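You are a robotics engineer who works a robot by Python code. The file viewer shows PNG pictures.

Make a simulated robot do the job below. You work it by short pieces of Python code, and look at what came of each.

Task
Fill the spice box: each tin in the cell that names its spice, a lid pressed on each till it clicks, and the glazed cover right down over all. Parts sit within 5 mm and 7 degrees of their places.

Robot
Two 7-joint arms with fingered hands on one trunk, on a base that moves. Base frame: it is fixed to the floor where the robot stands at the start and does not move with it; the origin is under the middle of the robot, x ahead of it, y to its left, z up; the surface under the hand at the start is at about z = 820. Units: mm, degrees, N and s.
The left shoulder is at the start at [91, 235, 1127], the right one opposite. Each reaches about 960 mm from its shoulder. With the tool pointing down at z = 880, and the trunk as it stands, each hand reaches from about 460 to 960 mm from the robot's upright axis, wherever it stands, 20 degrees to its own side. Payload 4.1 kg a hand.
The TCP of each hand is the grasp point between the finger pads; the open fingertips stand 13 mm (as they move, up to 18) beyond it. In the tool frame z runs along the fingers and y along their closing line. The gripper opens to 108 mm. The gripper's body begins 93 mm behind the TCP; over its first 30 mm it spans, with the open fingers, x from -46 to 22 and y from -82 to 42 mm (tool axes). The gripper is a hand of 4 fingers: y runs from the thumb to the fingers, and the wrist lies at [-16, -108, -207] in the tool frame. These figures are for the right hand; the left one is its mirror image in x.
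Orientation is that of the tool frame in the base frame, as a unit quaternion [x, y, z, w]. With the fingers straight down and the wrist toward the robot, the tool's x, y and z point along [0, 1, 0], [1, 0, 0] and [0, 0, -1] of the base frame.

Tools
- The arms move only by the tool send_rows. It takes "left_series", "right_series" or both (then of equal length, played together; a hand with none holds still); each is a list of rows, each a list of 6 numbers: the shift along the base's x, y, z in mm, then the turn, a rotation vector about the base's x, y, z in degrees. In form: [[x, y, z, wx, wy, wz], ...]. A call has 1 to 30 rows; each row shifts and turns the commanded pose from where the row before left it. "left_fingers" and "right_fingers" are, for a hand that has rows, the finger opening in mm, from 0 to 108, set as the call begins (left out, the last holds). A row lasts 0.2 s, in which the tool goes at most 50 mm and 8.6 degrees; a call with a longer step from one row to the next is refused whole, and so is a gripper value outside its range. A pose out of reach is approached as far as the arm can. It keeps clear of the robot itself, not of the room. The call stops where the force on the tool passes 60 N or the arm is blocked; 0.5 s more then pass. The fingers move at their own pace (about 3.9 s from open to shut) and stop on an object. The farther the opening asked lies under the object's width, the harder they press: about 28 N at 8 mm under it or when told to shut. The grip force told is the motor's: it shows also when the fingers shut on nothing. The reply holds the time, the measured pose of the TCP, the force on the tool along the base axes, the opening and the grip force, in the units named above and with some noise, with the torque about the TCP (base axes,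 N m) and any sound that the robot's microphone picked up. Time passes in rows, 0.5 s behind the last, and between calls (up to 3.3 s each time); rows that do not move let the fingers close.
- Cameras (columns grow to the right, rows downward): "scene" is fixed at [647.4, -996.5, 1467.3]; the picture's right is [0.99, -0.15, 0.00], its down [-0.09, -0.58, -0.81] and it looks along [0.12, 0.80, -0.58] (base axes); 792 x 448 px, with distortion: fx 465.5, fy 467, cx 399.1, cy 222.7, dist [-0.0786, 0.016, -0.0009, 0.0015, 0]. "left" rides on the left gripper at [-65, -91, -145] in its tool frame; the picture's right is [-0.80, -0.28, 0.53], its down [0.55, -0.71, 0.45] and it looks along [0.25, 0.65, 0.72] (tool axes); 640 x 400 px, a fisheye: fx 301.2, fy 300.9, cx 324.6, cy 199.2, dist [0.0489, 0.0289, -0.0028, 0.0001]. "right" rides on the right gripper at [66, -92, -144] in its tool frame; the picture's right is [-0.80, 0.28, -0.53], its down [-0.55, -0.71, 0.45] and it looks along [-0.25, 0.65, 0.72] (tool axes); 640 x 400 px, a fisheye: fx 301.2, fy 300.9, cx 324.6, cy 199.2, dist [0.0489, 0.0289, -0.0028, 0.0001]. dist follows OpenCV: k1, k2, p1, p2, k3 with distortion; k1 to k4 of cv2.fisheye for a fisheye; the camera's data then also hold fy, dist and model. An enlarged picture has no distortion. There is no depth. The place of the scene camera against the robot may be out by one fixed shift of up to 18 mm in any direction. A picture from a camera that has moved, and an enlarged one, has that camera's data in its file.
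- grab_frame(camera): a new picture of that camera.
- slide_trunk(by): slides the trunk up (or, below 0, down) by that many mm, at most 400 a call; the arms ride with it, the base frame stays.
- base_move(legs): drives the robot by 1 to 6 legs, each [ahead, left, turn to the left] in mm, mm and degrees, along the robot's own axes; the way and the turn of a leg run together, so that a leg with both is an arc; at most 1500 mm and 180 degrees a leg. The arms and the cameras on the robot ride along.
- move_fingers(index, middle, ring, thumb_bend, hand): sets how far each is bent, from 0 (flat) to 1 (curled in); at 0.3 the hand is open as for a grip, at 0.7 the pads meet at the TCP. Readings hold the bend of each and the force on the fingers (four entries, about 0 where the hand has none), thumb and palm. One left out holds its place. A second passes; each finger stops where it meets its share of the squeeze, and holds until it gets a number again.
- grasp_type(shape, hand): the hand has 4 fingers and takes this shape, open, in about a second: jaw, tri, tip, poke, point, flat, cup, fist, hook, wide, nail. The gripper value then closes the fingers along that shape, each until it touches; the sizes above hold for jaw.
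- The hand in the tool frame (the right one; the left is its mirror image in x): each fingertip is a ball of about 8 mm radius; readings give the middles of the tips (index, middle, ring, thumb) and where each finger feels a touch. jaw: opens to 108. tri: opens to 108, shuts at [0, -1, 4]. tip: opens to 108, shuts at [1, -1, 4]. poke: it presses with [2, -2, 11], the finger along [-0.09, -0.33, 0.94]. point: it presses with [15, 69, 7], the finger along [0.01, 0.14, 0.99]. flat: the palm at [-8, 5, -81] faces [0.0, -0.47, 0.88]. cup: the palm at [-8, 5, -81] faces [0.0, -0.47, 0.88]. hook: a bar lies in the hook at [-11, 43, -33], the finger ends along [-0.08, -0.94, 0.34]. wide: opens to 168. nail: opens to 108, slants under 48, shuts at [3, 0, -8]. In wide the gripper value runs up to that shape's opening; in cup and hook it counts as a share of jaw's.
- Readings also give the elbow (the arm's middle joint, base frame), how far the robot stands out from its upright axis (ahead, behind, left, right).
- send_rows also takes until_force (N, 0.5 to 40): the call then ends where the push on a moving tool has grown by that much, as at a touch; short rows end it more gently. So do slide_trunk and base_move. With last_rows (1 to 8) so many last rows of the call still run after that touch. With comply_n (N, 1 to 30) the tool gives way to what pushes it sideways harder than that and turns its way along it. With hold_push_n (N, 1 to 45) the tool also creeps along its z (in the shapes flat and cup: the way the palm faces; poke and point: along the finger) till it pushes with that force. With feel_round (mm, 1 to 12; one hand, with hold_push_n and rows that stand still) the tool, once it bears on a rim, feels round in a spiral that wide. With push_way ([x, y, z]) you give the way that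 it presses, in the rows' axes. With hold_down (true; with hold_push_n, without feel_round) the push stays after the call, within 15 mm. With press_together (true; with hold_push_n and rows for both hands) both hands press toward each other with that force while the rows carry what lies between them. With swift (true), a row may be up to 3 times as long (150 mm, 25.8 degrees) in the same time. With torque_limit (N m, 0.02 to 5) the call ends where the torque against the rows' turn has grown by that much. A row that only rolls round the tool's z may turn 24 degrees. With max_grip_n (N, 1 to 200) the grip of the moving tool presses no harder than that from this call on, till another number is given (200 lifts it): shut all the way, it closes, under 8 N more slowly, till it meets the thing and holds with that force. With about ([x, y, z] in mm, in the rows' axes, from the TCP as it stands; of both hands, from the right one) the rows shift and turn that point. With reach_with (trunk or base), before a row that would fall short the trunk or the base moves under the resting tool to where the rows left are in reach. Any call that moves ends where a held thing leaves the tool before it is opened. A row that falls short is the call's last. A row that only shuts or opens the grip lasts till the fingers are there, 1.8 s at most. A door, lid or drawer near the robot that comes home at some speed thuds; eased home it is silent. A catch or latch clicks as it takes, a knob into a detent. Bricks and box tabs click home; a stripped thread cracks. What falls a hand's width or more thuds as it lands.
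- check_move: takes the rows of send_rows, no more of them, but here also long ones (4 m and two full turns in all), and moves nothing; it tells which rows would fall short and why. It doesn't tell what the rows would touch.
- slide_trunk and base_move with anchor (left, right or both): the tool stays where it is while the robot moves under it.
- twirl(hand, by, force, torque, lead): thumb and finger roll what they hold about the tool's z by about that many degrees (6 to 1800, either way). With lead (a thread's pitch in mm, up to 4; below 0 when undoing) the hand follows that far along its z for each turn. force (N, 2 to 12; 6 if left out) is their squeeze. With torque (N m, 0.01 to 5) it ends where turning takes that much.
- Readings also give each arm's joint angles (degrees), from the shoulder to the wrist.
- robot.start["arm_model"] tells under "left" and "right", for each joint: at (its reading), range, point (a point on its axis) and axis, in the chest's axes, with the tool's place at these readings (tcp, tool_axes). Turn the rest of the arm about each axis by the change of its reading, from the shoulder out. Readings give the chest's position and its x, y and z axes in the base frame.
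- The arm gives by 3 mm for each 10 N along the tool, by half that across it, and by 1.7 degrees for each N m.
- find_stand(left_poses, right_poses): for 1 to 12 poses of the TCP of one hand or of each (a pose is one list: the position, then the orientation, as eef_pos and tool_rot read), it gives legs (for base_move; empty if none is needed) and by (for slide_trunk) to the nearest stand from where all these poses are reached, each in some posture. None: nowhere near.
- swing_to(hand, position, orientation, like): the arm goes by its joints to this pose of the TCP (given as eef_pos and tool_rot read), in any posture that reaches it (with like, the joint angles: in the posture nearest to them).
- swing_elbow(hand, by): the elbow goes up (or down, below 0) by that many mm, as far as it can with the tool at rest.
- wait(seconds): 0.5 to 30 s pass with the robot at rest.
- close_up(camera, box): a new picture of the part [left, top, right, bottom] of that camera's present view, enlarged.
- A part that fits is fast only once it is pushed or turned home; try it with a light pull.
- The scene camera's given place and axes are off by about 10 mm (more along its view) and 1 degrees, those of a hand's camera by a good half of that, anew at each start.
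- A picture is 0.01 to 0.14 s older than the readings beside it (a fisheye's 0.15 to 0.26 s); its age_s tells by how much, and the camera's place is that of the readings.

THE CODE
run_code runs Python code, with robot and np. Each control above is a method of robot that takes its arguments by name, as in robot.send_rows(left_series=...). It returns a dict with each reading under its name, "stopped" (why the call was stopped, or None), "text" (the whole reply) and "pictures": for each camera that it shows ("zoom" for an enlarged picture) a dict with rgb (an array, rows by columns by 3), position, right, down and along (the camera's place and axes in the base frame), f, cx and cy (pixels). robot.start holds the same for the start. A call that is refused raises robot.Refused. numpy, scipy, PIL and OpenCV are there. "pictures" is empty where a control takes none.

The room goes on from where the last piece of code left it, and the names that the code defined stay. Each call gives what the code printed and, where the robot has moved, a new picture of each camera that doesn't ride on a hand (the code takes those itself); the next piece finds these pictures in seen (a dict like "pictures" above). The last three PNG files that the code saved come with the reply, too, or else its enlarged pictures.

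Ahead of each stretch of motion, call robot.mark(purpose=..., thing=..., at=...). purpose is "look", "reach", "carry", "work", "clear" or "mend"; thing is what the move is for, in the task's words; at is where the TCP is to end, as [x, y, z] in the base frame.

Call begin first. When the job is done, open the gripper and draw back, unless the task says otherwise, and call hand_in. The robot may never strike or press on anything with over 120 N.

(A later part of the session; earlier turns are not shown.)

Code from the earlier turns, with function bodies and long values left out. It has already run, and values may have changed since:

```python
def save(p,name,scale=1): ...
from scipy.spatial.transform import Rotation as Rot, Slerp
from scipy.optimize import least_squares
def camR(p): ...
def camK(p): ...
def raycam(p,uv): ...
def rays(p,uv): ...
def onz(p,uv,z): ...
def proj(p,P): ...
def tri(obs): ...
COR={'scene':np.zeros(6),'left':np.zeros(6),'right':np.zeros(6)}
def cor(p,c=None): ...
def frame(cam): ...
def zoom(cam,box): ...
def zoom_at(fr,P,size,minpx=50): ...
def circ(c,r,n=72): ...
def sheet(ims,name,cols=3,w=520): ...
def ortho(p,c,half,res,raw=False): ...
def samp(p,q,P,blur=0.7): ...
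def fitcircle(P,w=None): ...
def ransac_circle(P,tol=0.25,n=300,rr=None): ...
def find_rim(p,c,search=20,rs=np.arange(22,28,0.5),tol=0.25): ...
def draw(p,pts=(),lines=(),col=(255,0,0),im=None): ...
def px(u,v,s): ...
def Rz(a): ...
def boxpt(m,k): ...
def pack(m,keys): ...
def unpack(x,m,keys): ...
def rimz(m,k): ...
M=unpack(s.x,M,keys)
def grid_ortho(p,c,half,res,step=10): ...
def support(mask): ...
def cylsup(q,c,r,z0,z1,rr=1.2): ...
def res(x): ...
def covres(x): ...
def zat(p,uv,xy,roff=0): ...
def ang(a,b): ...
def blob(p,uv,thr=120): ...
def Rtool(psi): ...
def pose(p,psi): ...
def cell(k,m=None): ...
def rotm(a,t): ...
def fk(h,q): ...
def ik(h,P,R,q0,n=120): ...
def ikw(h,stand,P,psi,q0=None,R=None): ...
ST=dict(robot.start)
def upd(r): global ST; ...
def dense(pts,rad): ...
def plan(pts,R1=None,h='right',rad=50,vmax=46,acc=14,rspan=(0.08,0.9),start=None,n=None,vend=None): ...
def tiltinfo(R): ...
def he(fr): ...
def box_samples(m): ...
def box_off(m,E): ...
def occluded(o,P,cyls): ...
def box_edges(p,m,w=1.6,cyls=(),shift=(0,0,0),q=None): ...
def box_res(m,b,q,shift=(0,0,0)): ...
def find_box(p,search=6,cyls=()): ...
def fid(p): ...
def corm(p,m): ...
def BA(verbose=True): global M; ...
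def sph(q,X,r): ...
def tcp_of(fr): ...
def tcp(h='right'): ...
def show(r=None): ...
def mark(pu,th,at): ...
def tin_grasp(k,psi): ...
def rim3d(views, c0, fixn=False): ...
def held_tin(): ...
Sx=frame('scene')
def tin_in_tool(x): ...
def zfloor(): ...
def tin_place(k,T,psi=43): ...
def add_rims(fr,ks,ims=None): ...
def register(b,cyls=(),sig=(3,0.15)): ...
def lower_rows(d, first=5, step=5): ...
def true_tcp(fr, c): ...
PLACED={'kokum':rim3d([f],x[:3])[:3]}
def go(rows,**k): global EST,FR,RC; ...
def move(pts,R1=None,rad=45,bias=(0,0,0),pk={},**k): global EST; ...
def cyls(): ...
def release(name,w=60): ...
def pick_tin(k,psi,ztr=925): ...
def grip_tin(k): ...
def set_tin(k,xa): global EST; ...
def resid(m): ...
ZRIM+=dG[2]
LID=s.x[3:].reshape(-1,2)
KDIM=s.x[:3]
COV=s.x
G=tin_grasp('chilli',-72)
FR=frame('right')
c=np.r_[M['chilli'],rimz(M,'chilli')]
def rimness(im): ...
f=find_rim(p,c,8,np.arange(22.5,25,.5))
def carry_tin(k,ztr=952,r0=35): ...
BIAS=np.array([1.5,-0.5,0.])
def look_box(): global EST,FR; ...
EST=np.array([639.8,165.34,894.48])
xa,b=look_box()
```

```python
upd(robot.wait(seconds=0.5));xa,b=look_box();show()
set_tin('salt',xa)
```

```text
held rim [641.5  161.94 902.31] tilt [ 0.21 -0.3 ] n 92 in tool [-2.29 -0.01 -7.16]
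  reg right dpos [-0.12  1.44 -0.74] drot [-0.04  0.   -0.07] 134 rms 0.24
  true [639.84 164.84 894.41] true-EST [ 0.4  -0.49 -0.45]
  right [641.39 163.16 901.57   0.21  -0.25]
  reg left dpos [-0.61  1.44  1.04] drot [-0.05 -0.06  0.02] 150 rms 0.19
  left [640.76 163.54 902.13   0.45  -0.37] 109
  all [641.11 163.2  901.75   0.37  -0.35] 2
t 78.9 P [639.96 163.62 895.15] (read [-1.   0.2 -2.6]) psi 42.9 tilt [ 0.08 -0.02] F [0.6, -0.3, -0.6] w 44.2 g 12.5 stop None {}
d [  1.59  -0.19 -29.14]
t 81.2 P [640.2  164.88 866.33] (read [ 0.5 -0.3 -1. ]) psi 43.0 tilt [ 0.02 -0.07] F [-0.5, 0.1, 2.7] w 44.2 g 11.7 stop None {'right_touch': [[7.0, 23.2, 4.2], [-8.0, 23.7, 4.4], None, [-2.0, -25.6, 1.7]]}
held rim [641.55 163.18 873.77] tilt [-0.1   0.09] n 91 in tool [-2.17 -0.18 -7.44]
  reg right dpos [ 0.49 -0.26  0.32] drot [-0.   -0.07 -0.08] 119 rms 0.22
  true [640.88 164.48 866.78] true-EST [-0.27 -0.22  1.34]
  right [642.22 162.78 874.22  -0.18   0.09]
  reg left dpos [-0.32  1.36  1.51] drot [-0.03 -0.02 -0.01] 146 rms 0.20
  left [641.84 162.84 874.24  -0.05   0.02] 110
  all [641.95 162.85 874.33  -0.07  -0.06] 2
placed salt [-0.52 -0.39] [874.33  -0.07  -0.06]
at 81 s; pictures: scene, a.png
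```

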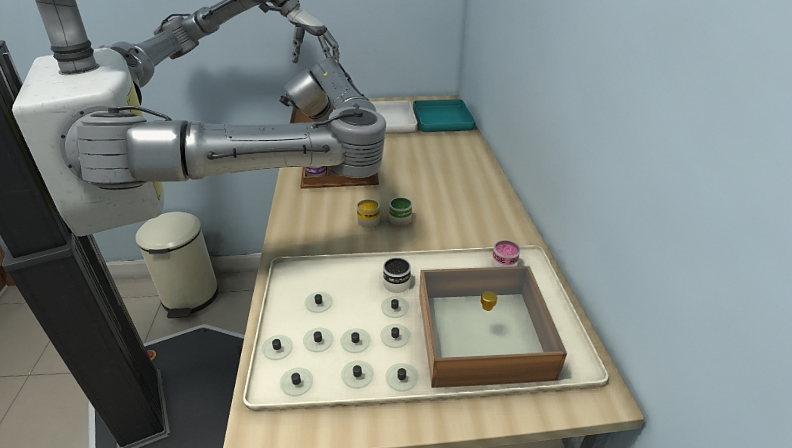

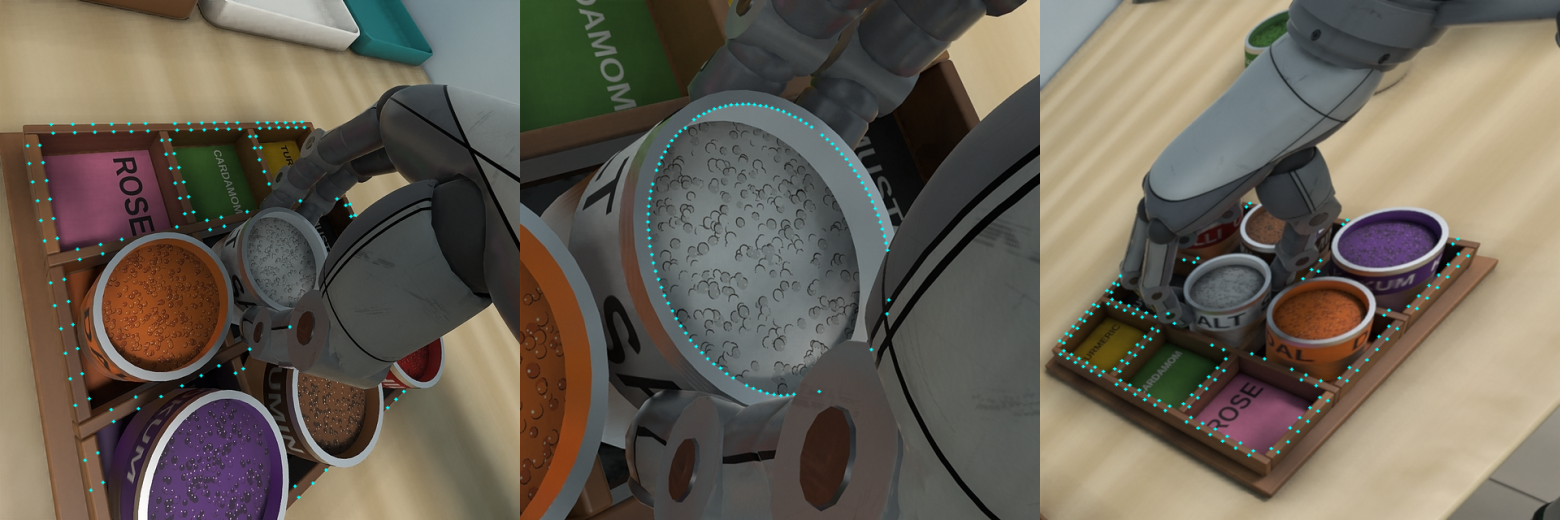

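```python
def pick_tin(k,psi,ztr=928):
    G=tin_grasp(k,psi);mark('reach',k+' tin',G)
    move([[*EST[:2],ztr],[*G[:2],ztr],G],Rtool(psi),rad=[32,35],bias=-BIAS,right_fingers=64,pk=dict(rspan=(0.12,0.88)))
    grip_tin(k)
BIAS=np.array([0.7,-0.5,0.])
release('salt tin',57);pick_tin('rose',5)
xa,b=carry_tin('rose')
```

```text
t 82.6 P [641.89 164.16 864.4 ] (read [-0.4  0.2 -1.4]) psi 42.9 tilt [ 0.01 -0.07] F [0.2, -0.1, -0.2] w 56.6 g 0.0 stop None {'left_mean force': [-0.06, 0.22, 0.06], 'right_mean force': [-0.23, -0.06, 1.16]}
t 87.9 P [ 964.27 -300.72  862.62] (read [ 0.6 -1.3 -0.4]) psi 5.3 tilt [-0.25  0.07] F [0.7, 1.0, 0.5] w 63.3 g 0.0 stop None {}
t 89.2 P [ 964.3  -300.7   862.44] (read [ 0.7 -1.3 -0.4]) psi 5.3 tilt [-0.23  0.07] F [0.7, -0.3, -0.2] w 46.5 g 11.6 stop None {'left_mean force': [0.23, 0.29, -0.02], 'right_mean force': [-0.05, -0.04, 0.06], 'right_touch': [[6.5, 25.4, 4.7], [-7.4, 25.5, 4.5], None, [-2.0, -25.2, 2.9]]}
held rim [ 965.91 -302.38  870.01] tilt [0.33 0.07] n 93 in tool [-1.81  1.41 -7.59]
t 95.1 P [582.69 225.96 891.49] (read [-0.1 -1.  -1.1]) psi 43.1 tilt [-0.25 -0.1 ] F [-0.3, -0.3, -0.4] w 45.6 g 12.0 stop None {'right_touch': [[7.3, 24.5, 3.7], [-8.1, 26.4, 5.0], None, [-2.4, -24.5, 2.4]]}
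[85.4, 19.2, -67.7, 94.3, -127.9, 81.0, -110.9]
held rim [584.64 225.43 898.71] tilt [-0.22  0.65] n 95 in tool [-1.71  1.03 -7.23]
  reg right dpos [-0.97  1.04  0.38] drot [ 0.02 -0.12 -0.07] 60 rms 0.27
  true [582.   226.92 892.08] true-EST [ 0.92  0.25 -1.54]
  right [583.94 226.38 899.31  -0.34   0.62]
  reg left dpos [-0.58  1.47  1.03] drot [-0.05 -0.05  0.03] 99 rms 0.22
  left [583.82 225.89 899.23  -0.38   0.62] 119
  all [583.57 226.27 899.84  -0.03   0.58] 2
cell [583.35 226.31]
at 95 s; pictures: scene, a.png
```

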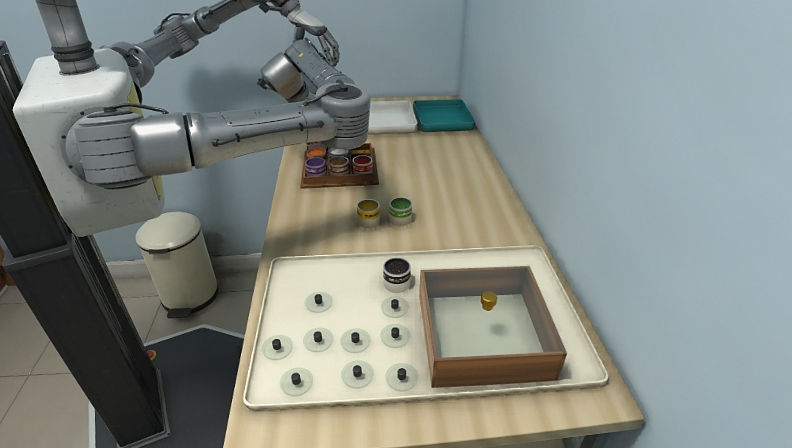

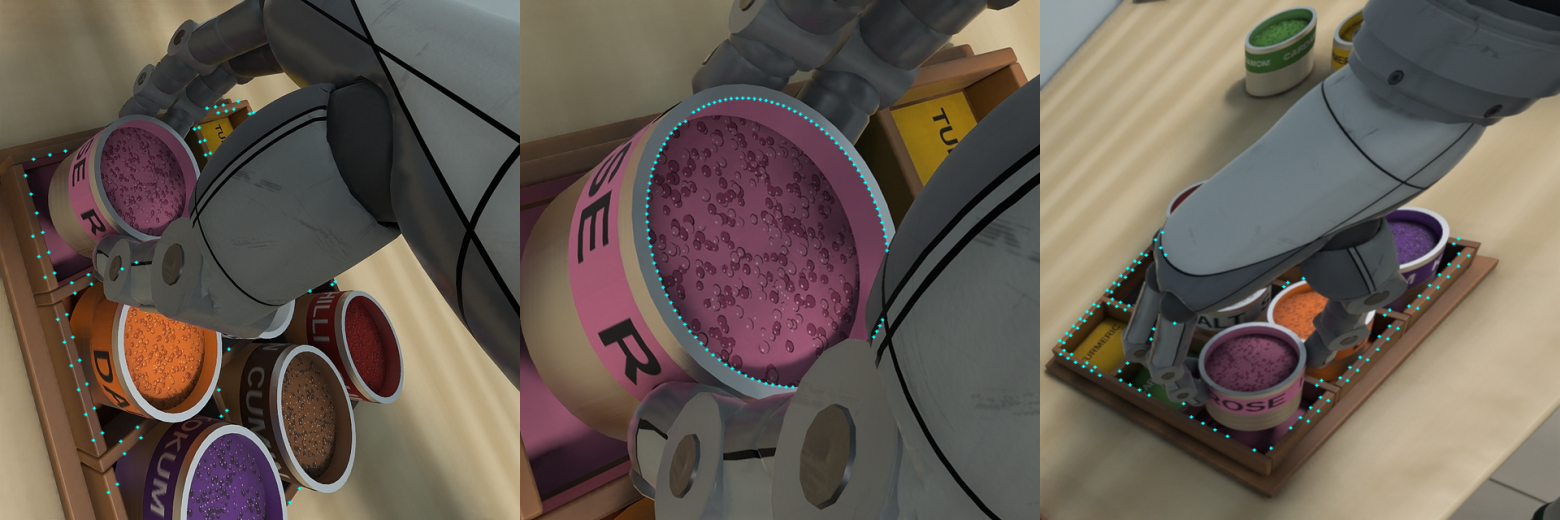

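```python
def register(b,cyls=(),sig=(3,0.15),rims=None):
    p=b['p'];c0=COR[p['cam']];x=np.zeros(6);Fs=[]
    for k,c in (PLACED if rims is None else rims).items():
        try:
            f=find_rim(p,c,3.2,[23.4],0.35)
            if f['n']>75 and abs(f['r']-M['ri'][0])<0.5 and np.linalg.norm(f['c']-c)<4: Fs.append((c,f['uv'][::10]))
        except Exception: pass
    def fun(x):
        q=cor(p,c0+x)
        return np.concatenate([box_res(M,b,q)/0.3]+[(np.linalg.norm(onz(q,uv,c[2])-c,axis=1)-M['ri'][0])/0.3 for c,uv in Fs]+[x/np.repeat(sig,3)])
    for it in range(3):
        s=least_squares(fun,x,loss='linear' if it==0 else 'cauchy',x_scale='jac');x=s.x
        if it<2: b=box_edges(p,M,1.0,cyls,q=cor(p,c0+x))
    e=s.fun[:len(b['E'])];k=np.abs(e)<2
    b={**b,'E':b['E'][k],'uv':b['uv'][k],'n':int(k.sum())}
    print('  reg',p['cam'],'dpos',camR(p)@x[:3],'drot',camR(p)@x[3:],b['n'],len(Fs),'rms %.2f'%(np.std(e[k])*0.3))
    return c0+x,b
set_tin('rose',xa);release('rose tin',57);pick_tin('mustard',22)
xa,b=carry_tin('mustard')
```

```text
d [ -0.24   0.41 -27.23]
t 97.2 P [582.71 226.28 866.87] (read [-2.1  1.5 -1.1]) psi 43.0 tilt [-0.21 -0.11] F [1.0, -0.6, 1.7] w 45.6 g 11.9 stop None {'right_touch': [[7.1, 24.2, 3.8], [-7.7, 26.0, 3.4], None, [-2.1, -24.9, 2.6]]}
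held rim [584.84 225.62 874.15] tilt [ 0.02 -0.03] n 96 in tool [-1.93  1.08 -7.29]
  reg right dpos [-0.57  0.37 -0.09] drot [ 0.09 -0.03  0.  ] 52 3 rms 0.22
  true [582.22 226.86 866.84] true-EST [ 0.82 -0.35  1.46]
  right [584.35 226.19 874.13  -0.01  -0.11]
  reg left dpos [-1.02  0.7   1.39] drot [ 0.   -0.1   0.06] 98 1 rms 0.20
  left [583.72 226.21 874.33  -0.06  -0.02] 119
  all [583.77 226.29 874.64   0.25  -0.03] 2
placed rose [ 0.42 -0.03] [874.64   0.25  -0.03]
t 98.6 P [582.41 226.31 866.38] (read [-2.1  1.5 -1.1]) psi 43.0 tilt [-0.24 -0.16] F [0.2, -0.1, -0.3] w 56.1 g 0.0 stop None {'left_mean force': [0.23, 0.05, 0.1], 'right_mean force': [0.14, -0.05, 0.83]}
t 103.9 P [ 737.19 -328.74  862.64] (read [-0.4 -0.6 -0.2]) psi 22.2 tilt [-0.11  0.09] F [0.1, -0.3, -0.7] w 63.0 g 0.1 stop None {}
t 105.2 P [ 737.3  -328.89  862.46] (read [-0.4 -0.6 -0.2]) psi 22.1 tilt [-0.11  0.08] F [-0.5, -1.1, 0.3] w 45.5 g 11.8 stop None {'left_mean force': [0.06, 0.08, 0.1], 'right_mean force': [-0.25, 0.22, 0.04], 'right_touch': [[7.4, 25.2, 3.6], [-8.5, 25.4, 4.2], None, [-2.7, -24.7, 3.2]]}
held rim [ 739.39 -328.97  869.79] tilt [0.17 0.17] n 99 in tool [-0.85  1.89 -7.34]
t 110.5 P [701.18 160.08 891.35] (read [-0.8 -0.9 -0.2]) psi 43.2 tilt [-0.25 -0.26] F [0.4, -0.1, -1.7] w 44.8 g 11.6 stop None {'right_touch': [[8.4, 25.7, 3.6], [-6.1, 26.0, 4.0], None, [-3.4, -24.5, 3.3]]}
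[82.1, 33.1, -67.5, 90.8, -121.9, 70.6, -125.6]
held rim [702.32 160.4  898.67] tilt [0.46 0.04] n 100 in tool [-0.55  1.01 -7.32]
  reg right dpos [-0.18  0.66  0.51] drot [ 0.03 -0.06 -0.06] 135 4 rms 0.27
  true [701.15 160.71 891.98] true-EST [-0.44  0.12 -1.89]
  right [702.29 161.02 899.3    0.4    0.  ]
  reg left dpos [-0.57  1.58  1.22] drot [-0.04 -0.04  0.02] 129 5 rms 0.23
  left [702.35 161.   899.38   0.56   0.02] 120
  all [702.27 161.01 899.4    0.53   0.  ] 2
cell [703.56 161.26]
at 110 s; pictures: scene, a.png
```

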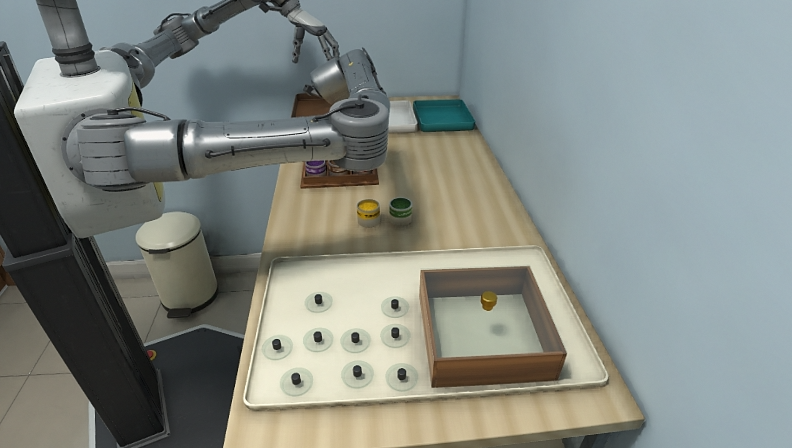

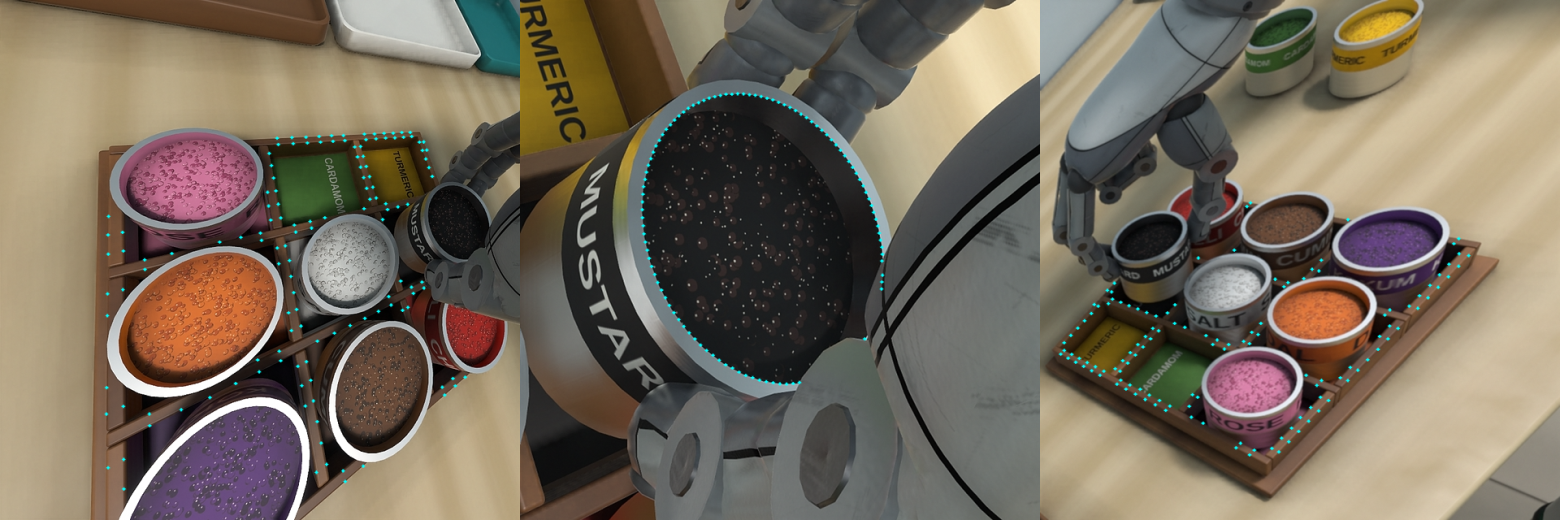

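```python
BIAS=np.array([0.3,0,0.5])
xa[0]+=0.4
set_tin('mustard',xa);release('mustard tin',57);pick_tin('cardamom',43)
xa,b=carry_tin('cardamom')
```

```text
d [  1.22   0.25 -26.8 ]
t 112.6 P [702.45 160.75 866.84] (read [ 1.1 -0.9 -0.8]) psi 43.2 tilt [-0.26 -0.23] F [-0.5, 0.0, -0.7] w 45.2 g 11.9 stop None {'right_touch': [[5.6, 25.2, 4.4], [-6.3, 25.8, 3.5], None, [-2.9, -25.1, 3.7]]}
held rim [703.94 160.86 874.05] tilt [0.44 0.28] n 101 in tool [-0.94  1.12 -7.22]
  reg right dpos [0.46 0.05 0.23] drot [ 0.02 -0.03 -0.05] 121 6 rms 0.29
  true [702.98 160.76 867.11] true-EST [ 0.62 -0.19  1.83]
  right [704.47 160.86 874.33   0.41   0.26]
  reg left dpos [-0.88  1.24  1.34] drot [-0.02 -0.09  0.01] 118 5 rms 0.22
  left [704.23 161.01 874.51   0.54   0.35] 120
  all [704.41 160.87 874.34   0.44   0.31] 2
placed mustard [ 0.84 -0.39] [874.34   0.44   0.31]
t 114.1 P [702.56 161.63 865.75] (read [-1.8 -0.8 -1.5]) psi 43.1 tilt [-0.25 -0.22] F [0.1, -0.8, 0.6] w 56.5 g 0.1 stop None {'left_mean force': [0.1, 0.04, 0.21], 'right_mean force': [-0.04, -0.06, -0.02]}
t 117.4 P [ 773.21 -108.54  860.31] (read [ 0.3  0.  -1.8]) psi 43.1 tilt [-0.28 -0.21] F [-0.2, -0.3, -0.1] w 63.3 g 0.0 stop None {}
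t 118.7 P [ 773.24 -108.58  860.33] (read [ 0.3  0.1 -1.8]) psi 43.1 tilt [-0.26 -0.21] F [0.4, 0.0, -0.6] w 45.7 g 12.3 stop None {'left_mean force': [0.12, -0.06, -0.17], 'right_mean force': [0.05, -0.03, 0.15], 'right_touch': [[8.1, 24.7, 3.3], [-8.0, 24.5, 3.9], None, [-1.8, -25.5, 2.9]]}
held rim [ 774.3  -108.83  867.06] tilt [-0.28  0.33] n 102 in tool [-0.9   0.56 -6.73]
t 122.6 P [642.44 223.85 893.65] (read [-0.7  0.2  0.2]) psi 43.2 tilt [-0.26 -0.17] F [-0.9, -0.1, -0.1] w 45.3 g 11.8 stop None {'right_touch': [[7.5, 24.9, 4.2], [-7.4, 25.1, 4.2], None, [-2.4, -25.3, 3.5]]}
[86.4, 22.8, -69.5, 87.3, -124.0, 73.8, -118.2]
held rim [643.34 223.59 900.18] tilt [-0.64  0.78] n 100 in tool [-0.8   0.44 -6.53]
  reg right dpos [-0.78  1.65  1.55] drot [-0.02 -0.11  0.04] 67 3 rms 0.35
  true [641.93 225.52 895.41] true-EST [-1.49  0.91  0.93]
  right [642.82 225.26 901.94  -0.75   0.8 ]
  reg left dpos [-0.55  1.6   0.99] drot [-0.08 -0.06 -0.  ] 84 4 rms 0.22
  left [643.01 225.15 901.25  -0.63   0.85] 120
  all [642.88 225.35 901.67  -0.81   0.63] 2
cell [644.45 224.33]
at 123 s; pictures: scene, a.png
```

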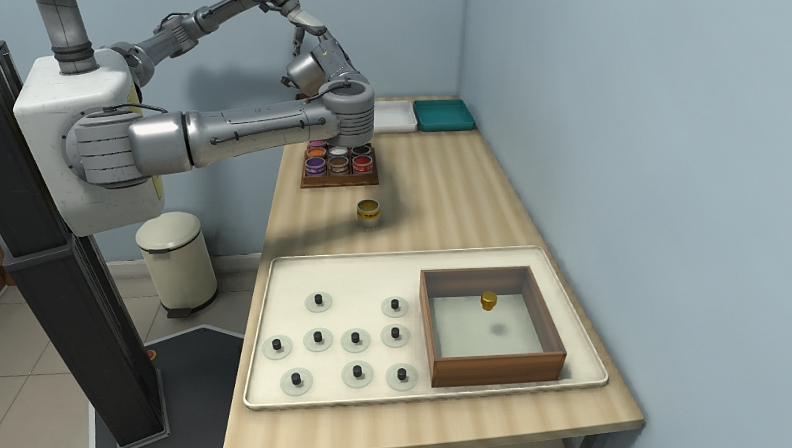

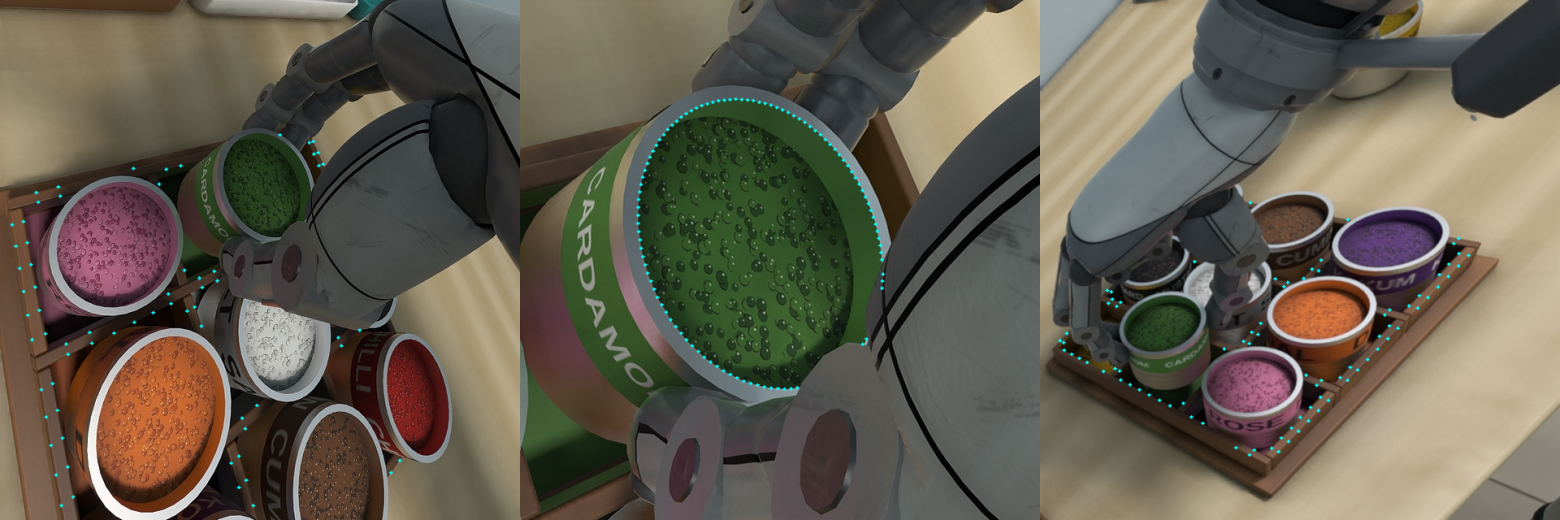

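```python
set_tin('cardamom',xa);release('cardamom tin',57);BIAS=np.array([0.,0,0]);pick_tin('turmeric',43)
xa,b=carry_tin('turmeric')
```

```text
d [  1.06  -0.62 -29.06]
t 124.9 P [644.58 223.27 866.45] (read [-0.8  0.5  1.1]) psi 43.1 tilt [-0.21 -0.17] F [-0.7, 0.0, 2.3] w 44.8 g 12.3 stop None {'right_touch': [[8.9, 24.5, 4.3], [-7.8, 24.9, 4.6], None, [-2.1, -25.4, 3.1]]}
held rim [645.28 222.93 873.46] tilt [0.06 0.13] n 100 in tool [-0.72  0.25 -7.01]
  reg right dpos [-0.16  0.48  0.77] drot [ 0.02 -0.06  0.04] 55 4 rms 0.34
  true [644.55 223.88 867.33] true-EST [ 1.5  -1.11  1.26]
  right [645.25 223.55 874.35   0.     0.1 ]
  reg left dpos [-0.54  1.43  1.28] drot [-0.06 -0.07 -0.  ] 70 4 rms 0.24
  left [645.18 223.65 874.17  -0.    -0.09] 120
  all [645.27 223.62 874.18  -0.08  -0.08] 2
placed cardamom [ 0.82 -0.72] [874.18  -0.08  -0.08]
t 127.3 P [644.99 223.5  866.45] (read [-0.7  0.5  1. ]) psi 43.1 tilt [-0.2 -0.2] F [0.9, 0.7, -1.2] w 57.2 g 0.1 stop None {'left_mean force': [-0.28, 0.17, 0.19], 'right_mean force': [0.29, -0.21, 0.54]}
t 130.8 P [ 699.67 -105.71  858.81] (read [-0.6 -0.2 -0.1]) psi 43.2 tilt [-0.33 -0.17] F [1.1, 0.0, 0.0] w 62.6 g 0.0 stop None {}
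t 132.1 P [ 699.72 -105.65  859.04] (read [-0.5 -0.2 -0.1]) psi 43.2 tilt [-0.27 -0.16] F [0.3, -0.6, -0.9] w 44.8 g 12.3 stop None {'left_mean force': [-0.12, -0.04, -0.17], 'right_mean force': [0.05, -0.16, -0.12], 'right_touch': [[8.7, 25.1, 3.2], [-9.3, 24.5, 4.2], None, [-1.6, -25.4, 2.9]]}
held rim [ 701.54 -105.78  865.49] tilt [0.24 0.  ] n 102 in tool [-1.34  1.2  -6.46]
t 135.8 P [703.7  222.7  894.09] (read [-2.2 -0.1 -2.1]) psi 43.1 tilt [-0.28 -0.23] F [-0.1, -0.4, -0.1] w 44.1 g 12.4 stop None {'right_touch': [[7.8, 24.4, 3.4], [-9.8, 25.5, 4.1], None, [-2.5, -26.0, 3.2]]}
[85.4, 24.5, -69.3, 78.9, -121.3, 68.2, -127.5]
held rim [705.08 221.81 900.74] tilt [ 1.11 -0.48] n 103 in tool [-1.59  0.36 -6.65]
  reg right dpos [-1.02 -0.1  -0.42] drot [-0.1  -0.03  0.12] 83 5 rms 0.31
  true [702.74 222.59 893.73] true-EST [-1.01  0.08 -1.02]
  right [704.12 221.71 900.38   1.08  -0.38]
  reg left dpos [-0.75  1.44  0.51] drot [-0.11 -0.09  0.04] 90 6 rms 0.24
  left [704.42 221.89 899.95   1.02  -0.61] 120
  all [704.55 221.78 899.8    0.85  -0.6 ] 2
cell [705.54 222.35]
at 136 s; pictures: scene, a.png
```

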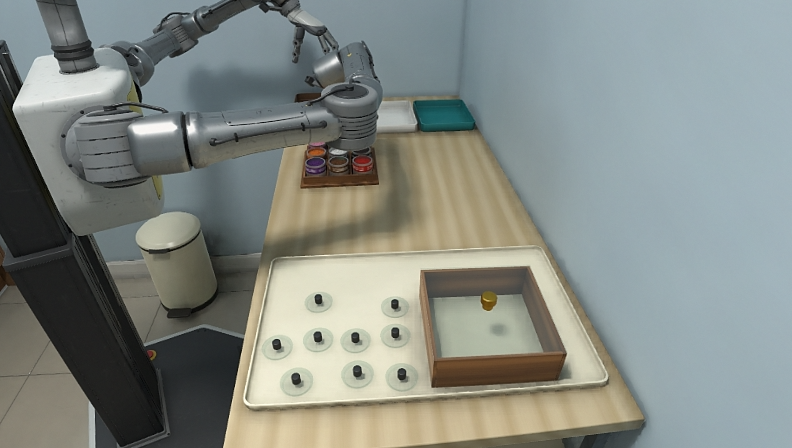

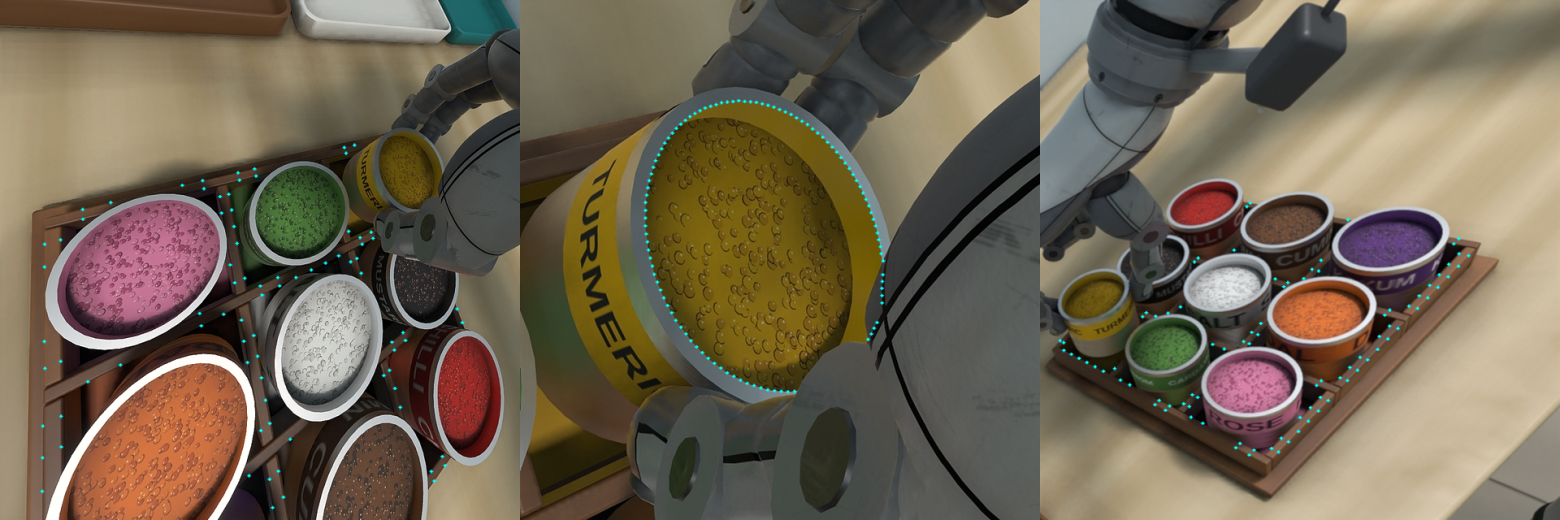

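```python
xa[0]+=0.6
set_tin('turmeric',xa);release('turmeric tin',57)
tests=[('turC',[*cell('turmeric'),890],[15]),('roseC',[*cell('rose'),890],[15]),('kokC',[*cell('kokum'),890],[15]),('lid0',[*LID[0],845],[-15]),('lid2',[*LID[2],845],[-15]),('lid6',[*LID[6],845],[-20]),('lid8',[*LID[8],845],[-30,-60]),('lid1',[*LID[1],845],[-20,-60]),('cov',[*COV[:2],912],[-20]),('covB',[*M['box'][:2],912],[-17])]
for st in [(55,-10,2,0),(60,-40,3,0),(40,-60,8,0)]:
    print(st)
    for n,P,pss in tests:
      for ps in pss:
        q,e,mg,el=ikw('right',st,P,ps,q0=[60,60,-50,100,-125,75,-120]);print('  ',n,ps,q.round(),round(e),round(mg),el.round())
n=Rz(COV[2])[:2,0];print([round(-(l-COV[:2])@n-COV[3],1) for l in LID])
```

```text
d [  0.93   0.19 -27.19]
t 137.9 P [705.06 222.3  867.64] (read [-0.2 -0.2 -0.7]) psi 43.2 tilt [-0.21 -0.2 ] F [0.2, 0.9, 2.1] w 43.9 g 12.0 stop None {'right_touch': [[8.9, 24.5, 3.9], [-9.5, 25.0, 4.7], None, [-1.9, -25.6, 2.9]]}
held rim [706.31 221.49 874.25] tilt [0.03 0.02] n 96 in tool [-1.44  0.32 -6.61]
  reg right dpos [-0.15  0.26 -0.05] drot [-0.01 -0.05  0.08] 74 5 rms 0.34
  true [705.01 222.68 867.67] true-EST [ 0.91 -0.17  1.71]
  right [706.25 221.87 874.28  -0.01   0.03]
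  reg left dpos [-1.03  1.69  0.48] drot [-0.14 -0.11  0.05] 83 6 rms 0.26
  left [706.41 221.8  873.83  -0.01   0.06] 120
  all [706.31 221.92 874.07  -0.08  -0.06] 2
placed turmeric [ 0.77 -0.44] [874.07  -0.08  -0.06]
t 139.4 P [704.73 221.68 865.79] (read [ 0.5  0.1 -0.8]) psi 43.1 tilt [-0.23 -0.25] F [-0.4, 0.2, -0.1] w 57.4 g 0.2 stop None {'left_mean force': [0.07, -0.04, -0.03], 'right_mean force': [0.26, 0.14, 0.58]}
(55, -10, 2, 0)
   turC 15 [ 105.   10.  -95.   61. -103.   57. -111.] 0 33 [ 517. -123. 1205.]
   roseC 15 [ 112.   10.  -96.   83. -107.   63.  -88.] 0 33 [ 502. -111. 1251.]
   kokC 15 [ 108.   27.  -96.  104. -115.   65.  -83.] 0 40 [ 521. -225. 1263.]
   lid0 -15 [  57.   91.  -66.  124. -127.   63. -102.] 0 20 [ 288. -603. 1172.]
   lid2 -15 [   6.  110.  -26.  124. -123.   42. -109.] 0 20 [ 179. -610. 1238.]
   lid6 -20 [  17.  110.  -40.  111. -114.   37. -120.] 0 33 [ 180. -613. 1231.]
   lid8 -30 [  67.   88.  -82.   84. -110.   48. -123.] 0 49 [ 316. -591. 1177.]
   lid8 -60 [  75.   81.  -89.   82. -116.   68.  -91.] 0 47 [ 358. -567. 1182.]
   lid1 -20 [  75.   79.  -85.   96. -118.   55. -111.] 0 46 [ 370. -560. 1179.]
   lid1 -60 [  86.   69.  -97.   90. -115.   78.  -72.] 0 37 [ 429. -507. 1198.]
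   cov -20 [  79.   67.  -84.   52.  -95.   50. -150.] 0 22 [ 436. -506. 1167.]
   covB -17 [ 114.   11. -100.   75.  -98.   76.  -72.] 0 34 [ 500. -117. 1263.]
(60, -40, 3, 0)
   turC 15 [ 105.    6.  -94.   57. -102.   58. -111.] 0 29 [ 518. -125. 1200.]
   roseC 15 [ 112.    7.  -95.   78. -106.   64.  -88.] 0 30 [ 502. -114. 1246.]
   kokC 15 [ 109.   23.  -96.  101. -113.   65.  -81.] 0 43 [ 527. -222. 1265.]
   lid0 -15 [  60.   89.  -68.  127. -129.   68.  -97.] 0 17 [ 317. -623. 1169.]
   lid2 -15 [   1.  109.  -19.  129. -126.   48. -104.] 0 15 [ 195. -641. 1229.]
   lid6 -20 [  12.  110.  -34.  116. -119.   40. -113.] 0 28 [ 194. -639. 1236.]
   lid8 -30 [  67.   89.  -81.   89. -114.   51. -117.] 0 50 [ 326. -618. 1179.]
   lid8 -60 [  76.   82.  -89.   87. -118.   71.  -86.] 0 44 [ 370. -593. 1185.]
   lid1 -20 [  76.   79.  -85.   99. -121.   58. -106.] 0 43 [ 388. -582. 1179.]
   lid1 -60 [  88.   68.  -99.   92. -115.   80.  -68.] 0 35 [ 448. -524. 1202.]
   cov -20 [  81.   68.  -86.   58.  -97.   51. -143.] 0 29 [ 443. -534. 1177.]
   covB -17 [114.   8. -99.  71. -97.  77. -73.] 0 31 [ 501. -120. 1258.]
(40, -60, 8, 0)
   turC 15 [ 103.    9.  -95.   54. -102.   59. -112.] 0 32 [ 514. -125. 1194.]
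   roseC 15 [ 110.   10.  -96.   76. -106.   64.  -90.] 0 33 [ 500. -117. 1240.]
   kokC 15 [ 108.   27.  -97.  100. -113.   66.  -82.] 0 44 [ 527. -225. 1260.]
   lid0 -15 [  56.   92.  -64.  128. -129.   68.  -95.] 0 16 [ 327. -628. 1172.]
   lid2 -15 [   6.  114.  -28.  131. -128.   45.  -95.] 0 13 [ 221. -636. 1261.]
   lid6 -20 [  11.  115.  -38.  118. -121.   37. -104.] 0 26 [ 217. -636. 1265.]
   lid8 -30 [  62.   92.  -77.   90. -114.   51. -115.] 0 50 [ 330. -626. 1182.]
   lid8 -60 [  73.   86.  -87.   87. -117.   71.  -85.] 0 44 [ 374. -600. 1186.]
   lid1 -20 [  73.   82.  -83.  100. -121.   59. -105.] 0 43 [ 394. -587. 1180.]
   lid1 -60 [  86.   71.  -98.   92. -115.   80.  -67.] 0 35 [ 452. -529. 1201.]
   cov -20 [  79.   72.  -85.   59.  -98.   52. -141.] 0 31 [ 446. -541. 1178.]
   covB -17 [ 112.   11. -100.   69.  -97.   78.  -74.] 0 34 [ 499. -123. 1252.]
[np.float64(189.9), np.float64(48.4), np.float64(251.9), np.float64(183.7), np.float64(119.8), np.float64(51.4), np.float64(211.2), np.float64(115.9), np.float64(45.8)]
at 139 s; pictures: scene, a.png
```

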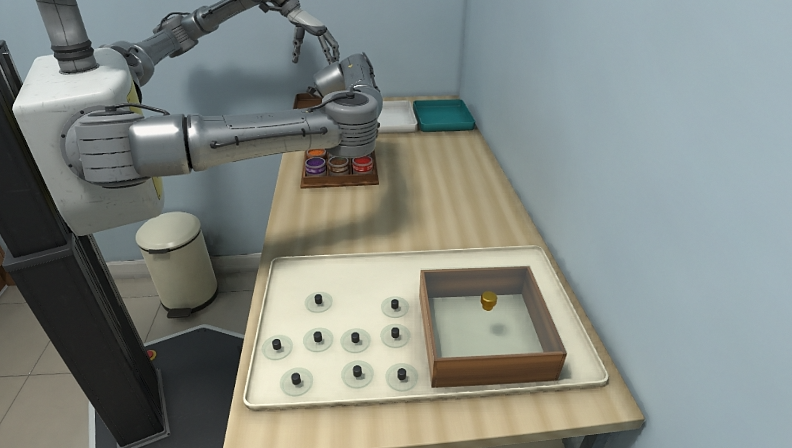

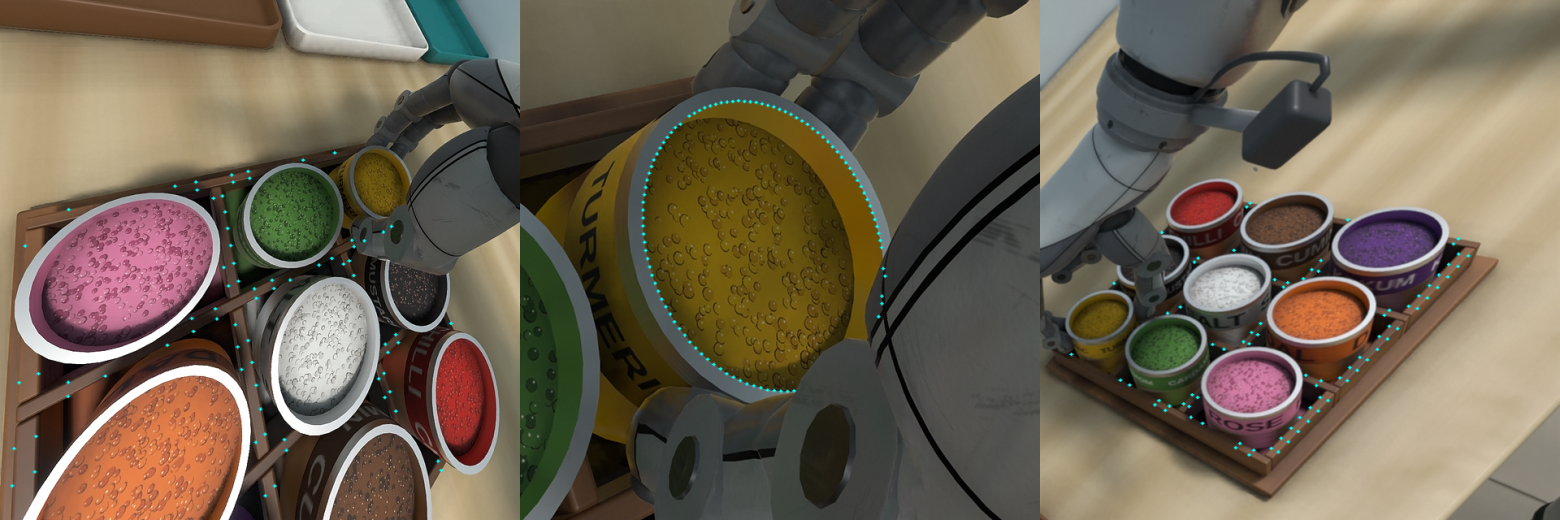

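```python
mark('clear','turmeric tin',[*EST[:2],930]);move([[*EST[:2],930]])
mark('reach','lid',[*LID[0],846])
r=upd(robot.base_move(legs=[[-48.5,94,-17.3]],anchor='left'));FR=frame('right');show(r);print(r['robot x, y, heading'],r['left_eef_pos'],r['right_joint angles'],r['chest position'])
pb=zoom_at(FR,np.r_[M['box'][:2],848],250);b=find_box(pb,5,cyls());cr,b=register(b,cyls(),sig=(4,0.3));EST=true_tcp(FR,cr);print(EST)
FL=frame('left');pl=zoom_at(FL,np.r_[M['box'][:2],848],280);bl=find_box(pl,5,cyls());cl,bl=register(bl,cyls(),sig=(4,0.3))
ps=zoom('scene',[295,130,385,192]);bs=find_box(ps,3,cyls());print('box moved',bs['shift'],bs['n'])
for k,c in PLACED.items():
    V=[]
    for fr,cc in((FR,cr),(FL,cl),(Sx,COR['scene'])):
        try:
            f=find_rim(zoom_at(fr,c,70,30),c,3.2,[23.4],0.35);f['q']=cor(f['p'],cc)
            if f['n']>70: V.append(f)
        except Exception as e: pass
    x=rim3d(V,c,True);print(k,[v['p']['cam'] for v in V],x[:3],x[:3]-c,x[:2]-cell(k))
    if len(V)>1: PLACED[k]=x[:3]
sheet([pb,pl,ps],'a.png',3,520)
```

```text
t 140.8 P [706.48 222.78 929.63] (read [-2.1 -0.2 -0.4]) psi 43.2 tilt [-0.16 -0.2 ] F [-0.1, 0.1, -0.5] w 57.4 g 0.1 stop None {}
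t 144.1 P [713.93 115.88 929.67] (read [-1.6  1.6 -1.2]) psi 25.7 tilt [-0.29 -0.09] F [0.5, 0.5, 0.1] w 57.4 g 0.0 stop None {}
[60.6, -37.7, 3.0] [586.0, 425.3, 1042.2] [88.3, 25.5, -68.3, 78.5, -118.1, 69.8, -128.8] [62.5, -35.8, 1113.6]
  reg right dpos [-0.18  1.51  0.65] drot [-0.08  0.01  0.07] 103 9 rms 0.26
[713.75 117.32 930.33]
  reg left dpos [-0.67 -0.69  0.71] drot [-0.06 -0.18  0.1 ] 89 8 rms 0.25
box moved [ 0.04 -0.69 -0.1 ] 114
kokum ['right', 'left', 'scene'] [579.38 104.4  874.26] [-0.02  0.16  0.05] [-0.01  0.28]
cumin ['right', 'left', 'scene'] [639.99 102.62 874.25] [-0.28 -0.06  0.04] [-0.5   0.48]
dal ['right', 'left', 'scene'] [581.59 164.72 874.25] [-0.1  -0.01  0.05] [ 0.21 -0.5 ]
chilli ['right', 'left', 'scene'] [703.06  99.87 874.24] [-0.27  0.06  0.23] [ 1.47 -0.29]
salt ['right', 'left', 'scene'] [642.13 162.97 874.24] [ 0.17  0.12 -0.08] [-0.34 -0.27]
rose ['right', 'left', 'scene'] [583.71 226.35 874.26] [-0.06  0.06 -0.38] [0.36 0.04]
mustard ['right', 'left', 'scene'] [703.58 160.94 874.25] [-0.83  0.07 -0.09] [ 0.01 -0.32]
cardamom ['right', 'left', 'scene'] [645.59 223.71 874.27] [0.32 0.09 0.09] [ 1.14 -0.63]
turmeric ['right', 'left', 'scene'] [706.28 222.03 874.25] [-0.03  0.11  0.18] [ 0.74 -0.33]
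at 144 s; pictures: scene, a.png
```

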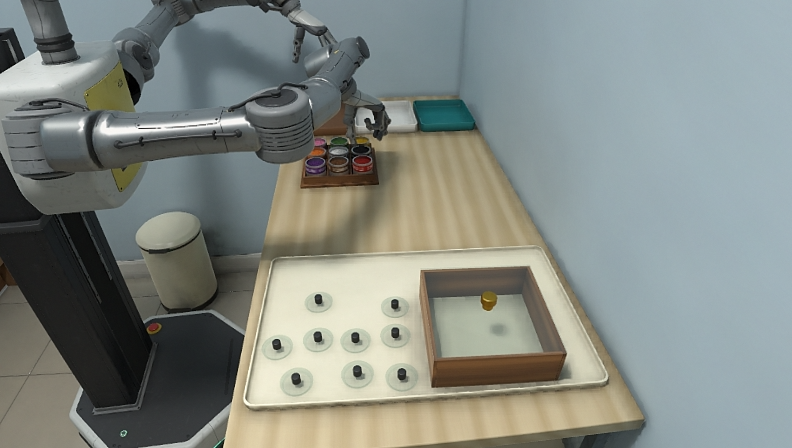

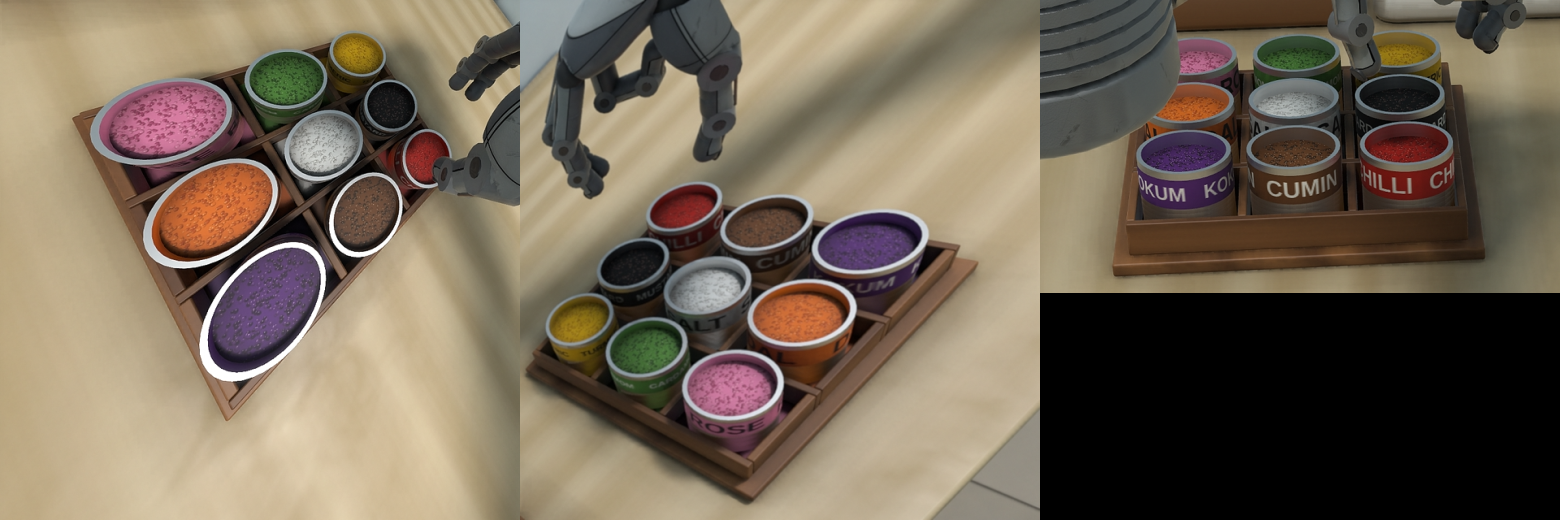

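```python
RC=Rot.from_rotvec([-0.1,0.2,0],degrees=True)*Rtool(25.75);print(tiltinfo(RC),tiltinfo(tcp()[1]))
LID_T=np.array([-0.5,1.5,0.4])  # knob top centre in the tool frame
ZK=KDIM[2]
def lid_grasp(i,psi): return np.r_[LID[i],ZK]-Rtool(psi).apply(LID_T)
G=lid_grasp(0,-10);mark('reach','lid',G)
move([[*G[:2],915],G+[0,0,22]],Rtool(-10),rad=[40],right_fingers=30,pk=dict(rspan=(0.0,0.88)))
print(EST,ST['right_fingertips'],ST['right_joint angles'])
def knob_fit(fr,xy,ztop,size=50,q=None):
    X=np.r_[xy,ztop-6.5];p=zoom_at(fr,X,size);q=cor(p,q);m,c=blob(p,proj(q,X)[0],76);sp=support(m)
    s=least_squares(lambda x:cylsup(q,x[:2],KDIM[0],ztop-13.3,ztop)-sp,np.array(xy,float));s=least_squares(lambda x:cylsup(q,x[:2],KDIM[0],ztop-13.3,ztop)-sp,s.x,loss='cauchy')
    return s.x,np.median(np.abs(s.fun)),p
xy,e,p=knob_fit(FR,LID[0],ZK,80);print(xy,LID[0],e)
def lid_lines(q,xy,ztop): return [proj(q,circ([*xy,ztop-dz],r)) for dz,r in((0,6),(13.2,26.0),(20,22.7))]
ps=zoom_at(Sx,G+[0,0,15],100)
sheet([draw(p,lines=lid_lines(cor(p),xy,ZK)),p,ps,FR],'a.png',2,780)
```

```text
(np.float64(25.74999379382829), array([-0.2, -0.1])) (np.float64(25.652843379813348), array([-0.29, -0.09]))
t 148.2 P [ 584.48 -368.51  867.34] (read [-0.3  0.7 -1.6]) psi -9.8 tilt [0.01 0.06] F [0.2, -0.5, -0.1] w 29.8 g 0.1 stop None {}
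[ 583.27 -366.95  867.35] [[9.0, 23.6, 4.1], [-9.1, 22.1, 4.1], [-27.1, -8.4, -60.0], [-0.7, -24.0, 3.4]] [62.5, 92.9, -68.9, 127.0, -124.4, 61.9, -104.9]
[ 585.9  -368.03] [ 584.66 -367.7 ] 0.6606470502970438
at 148 s; pictures: scene, a.png
```

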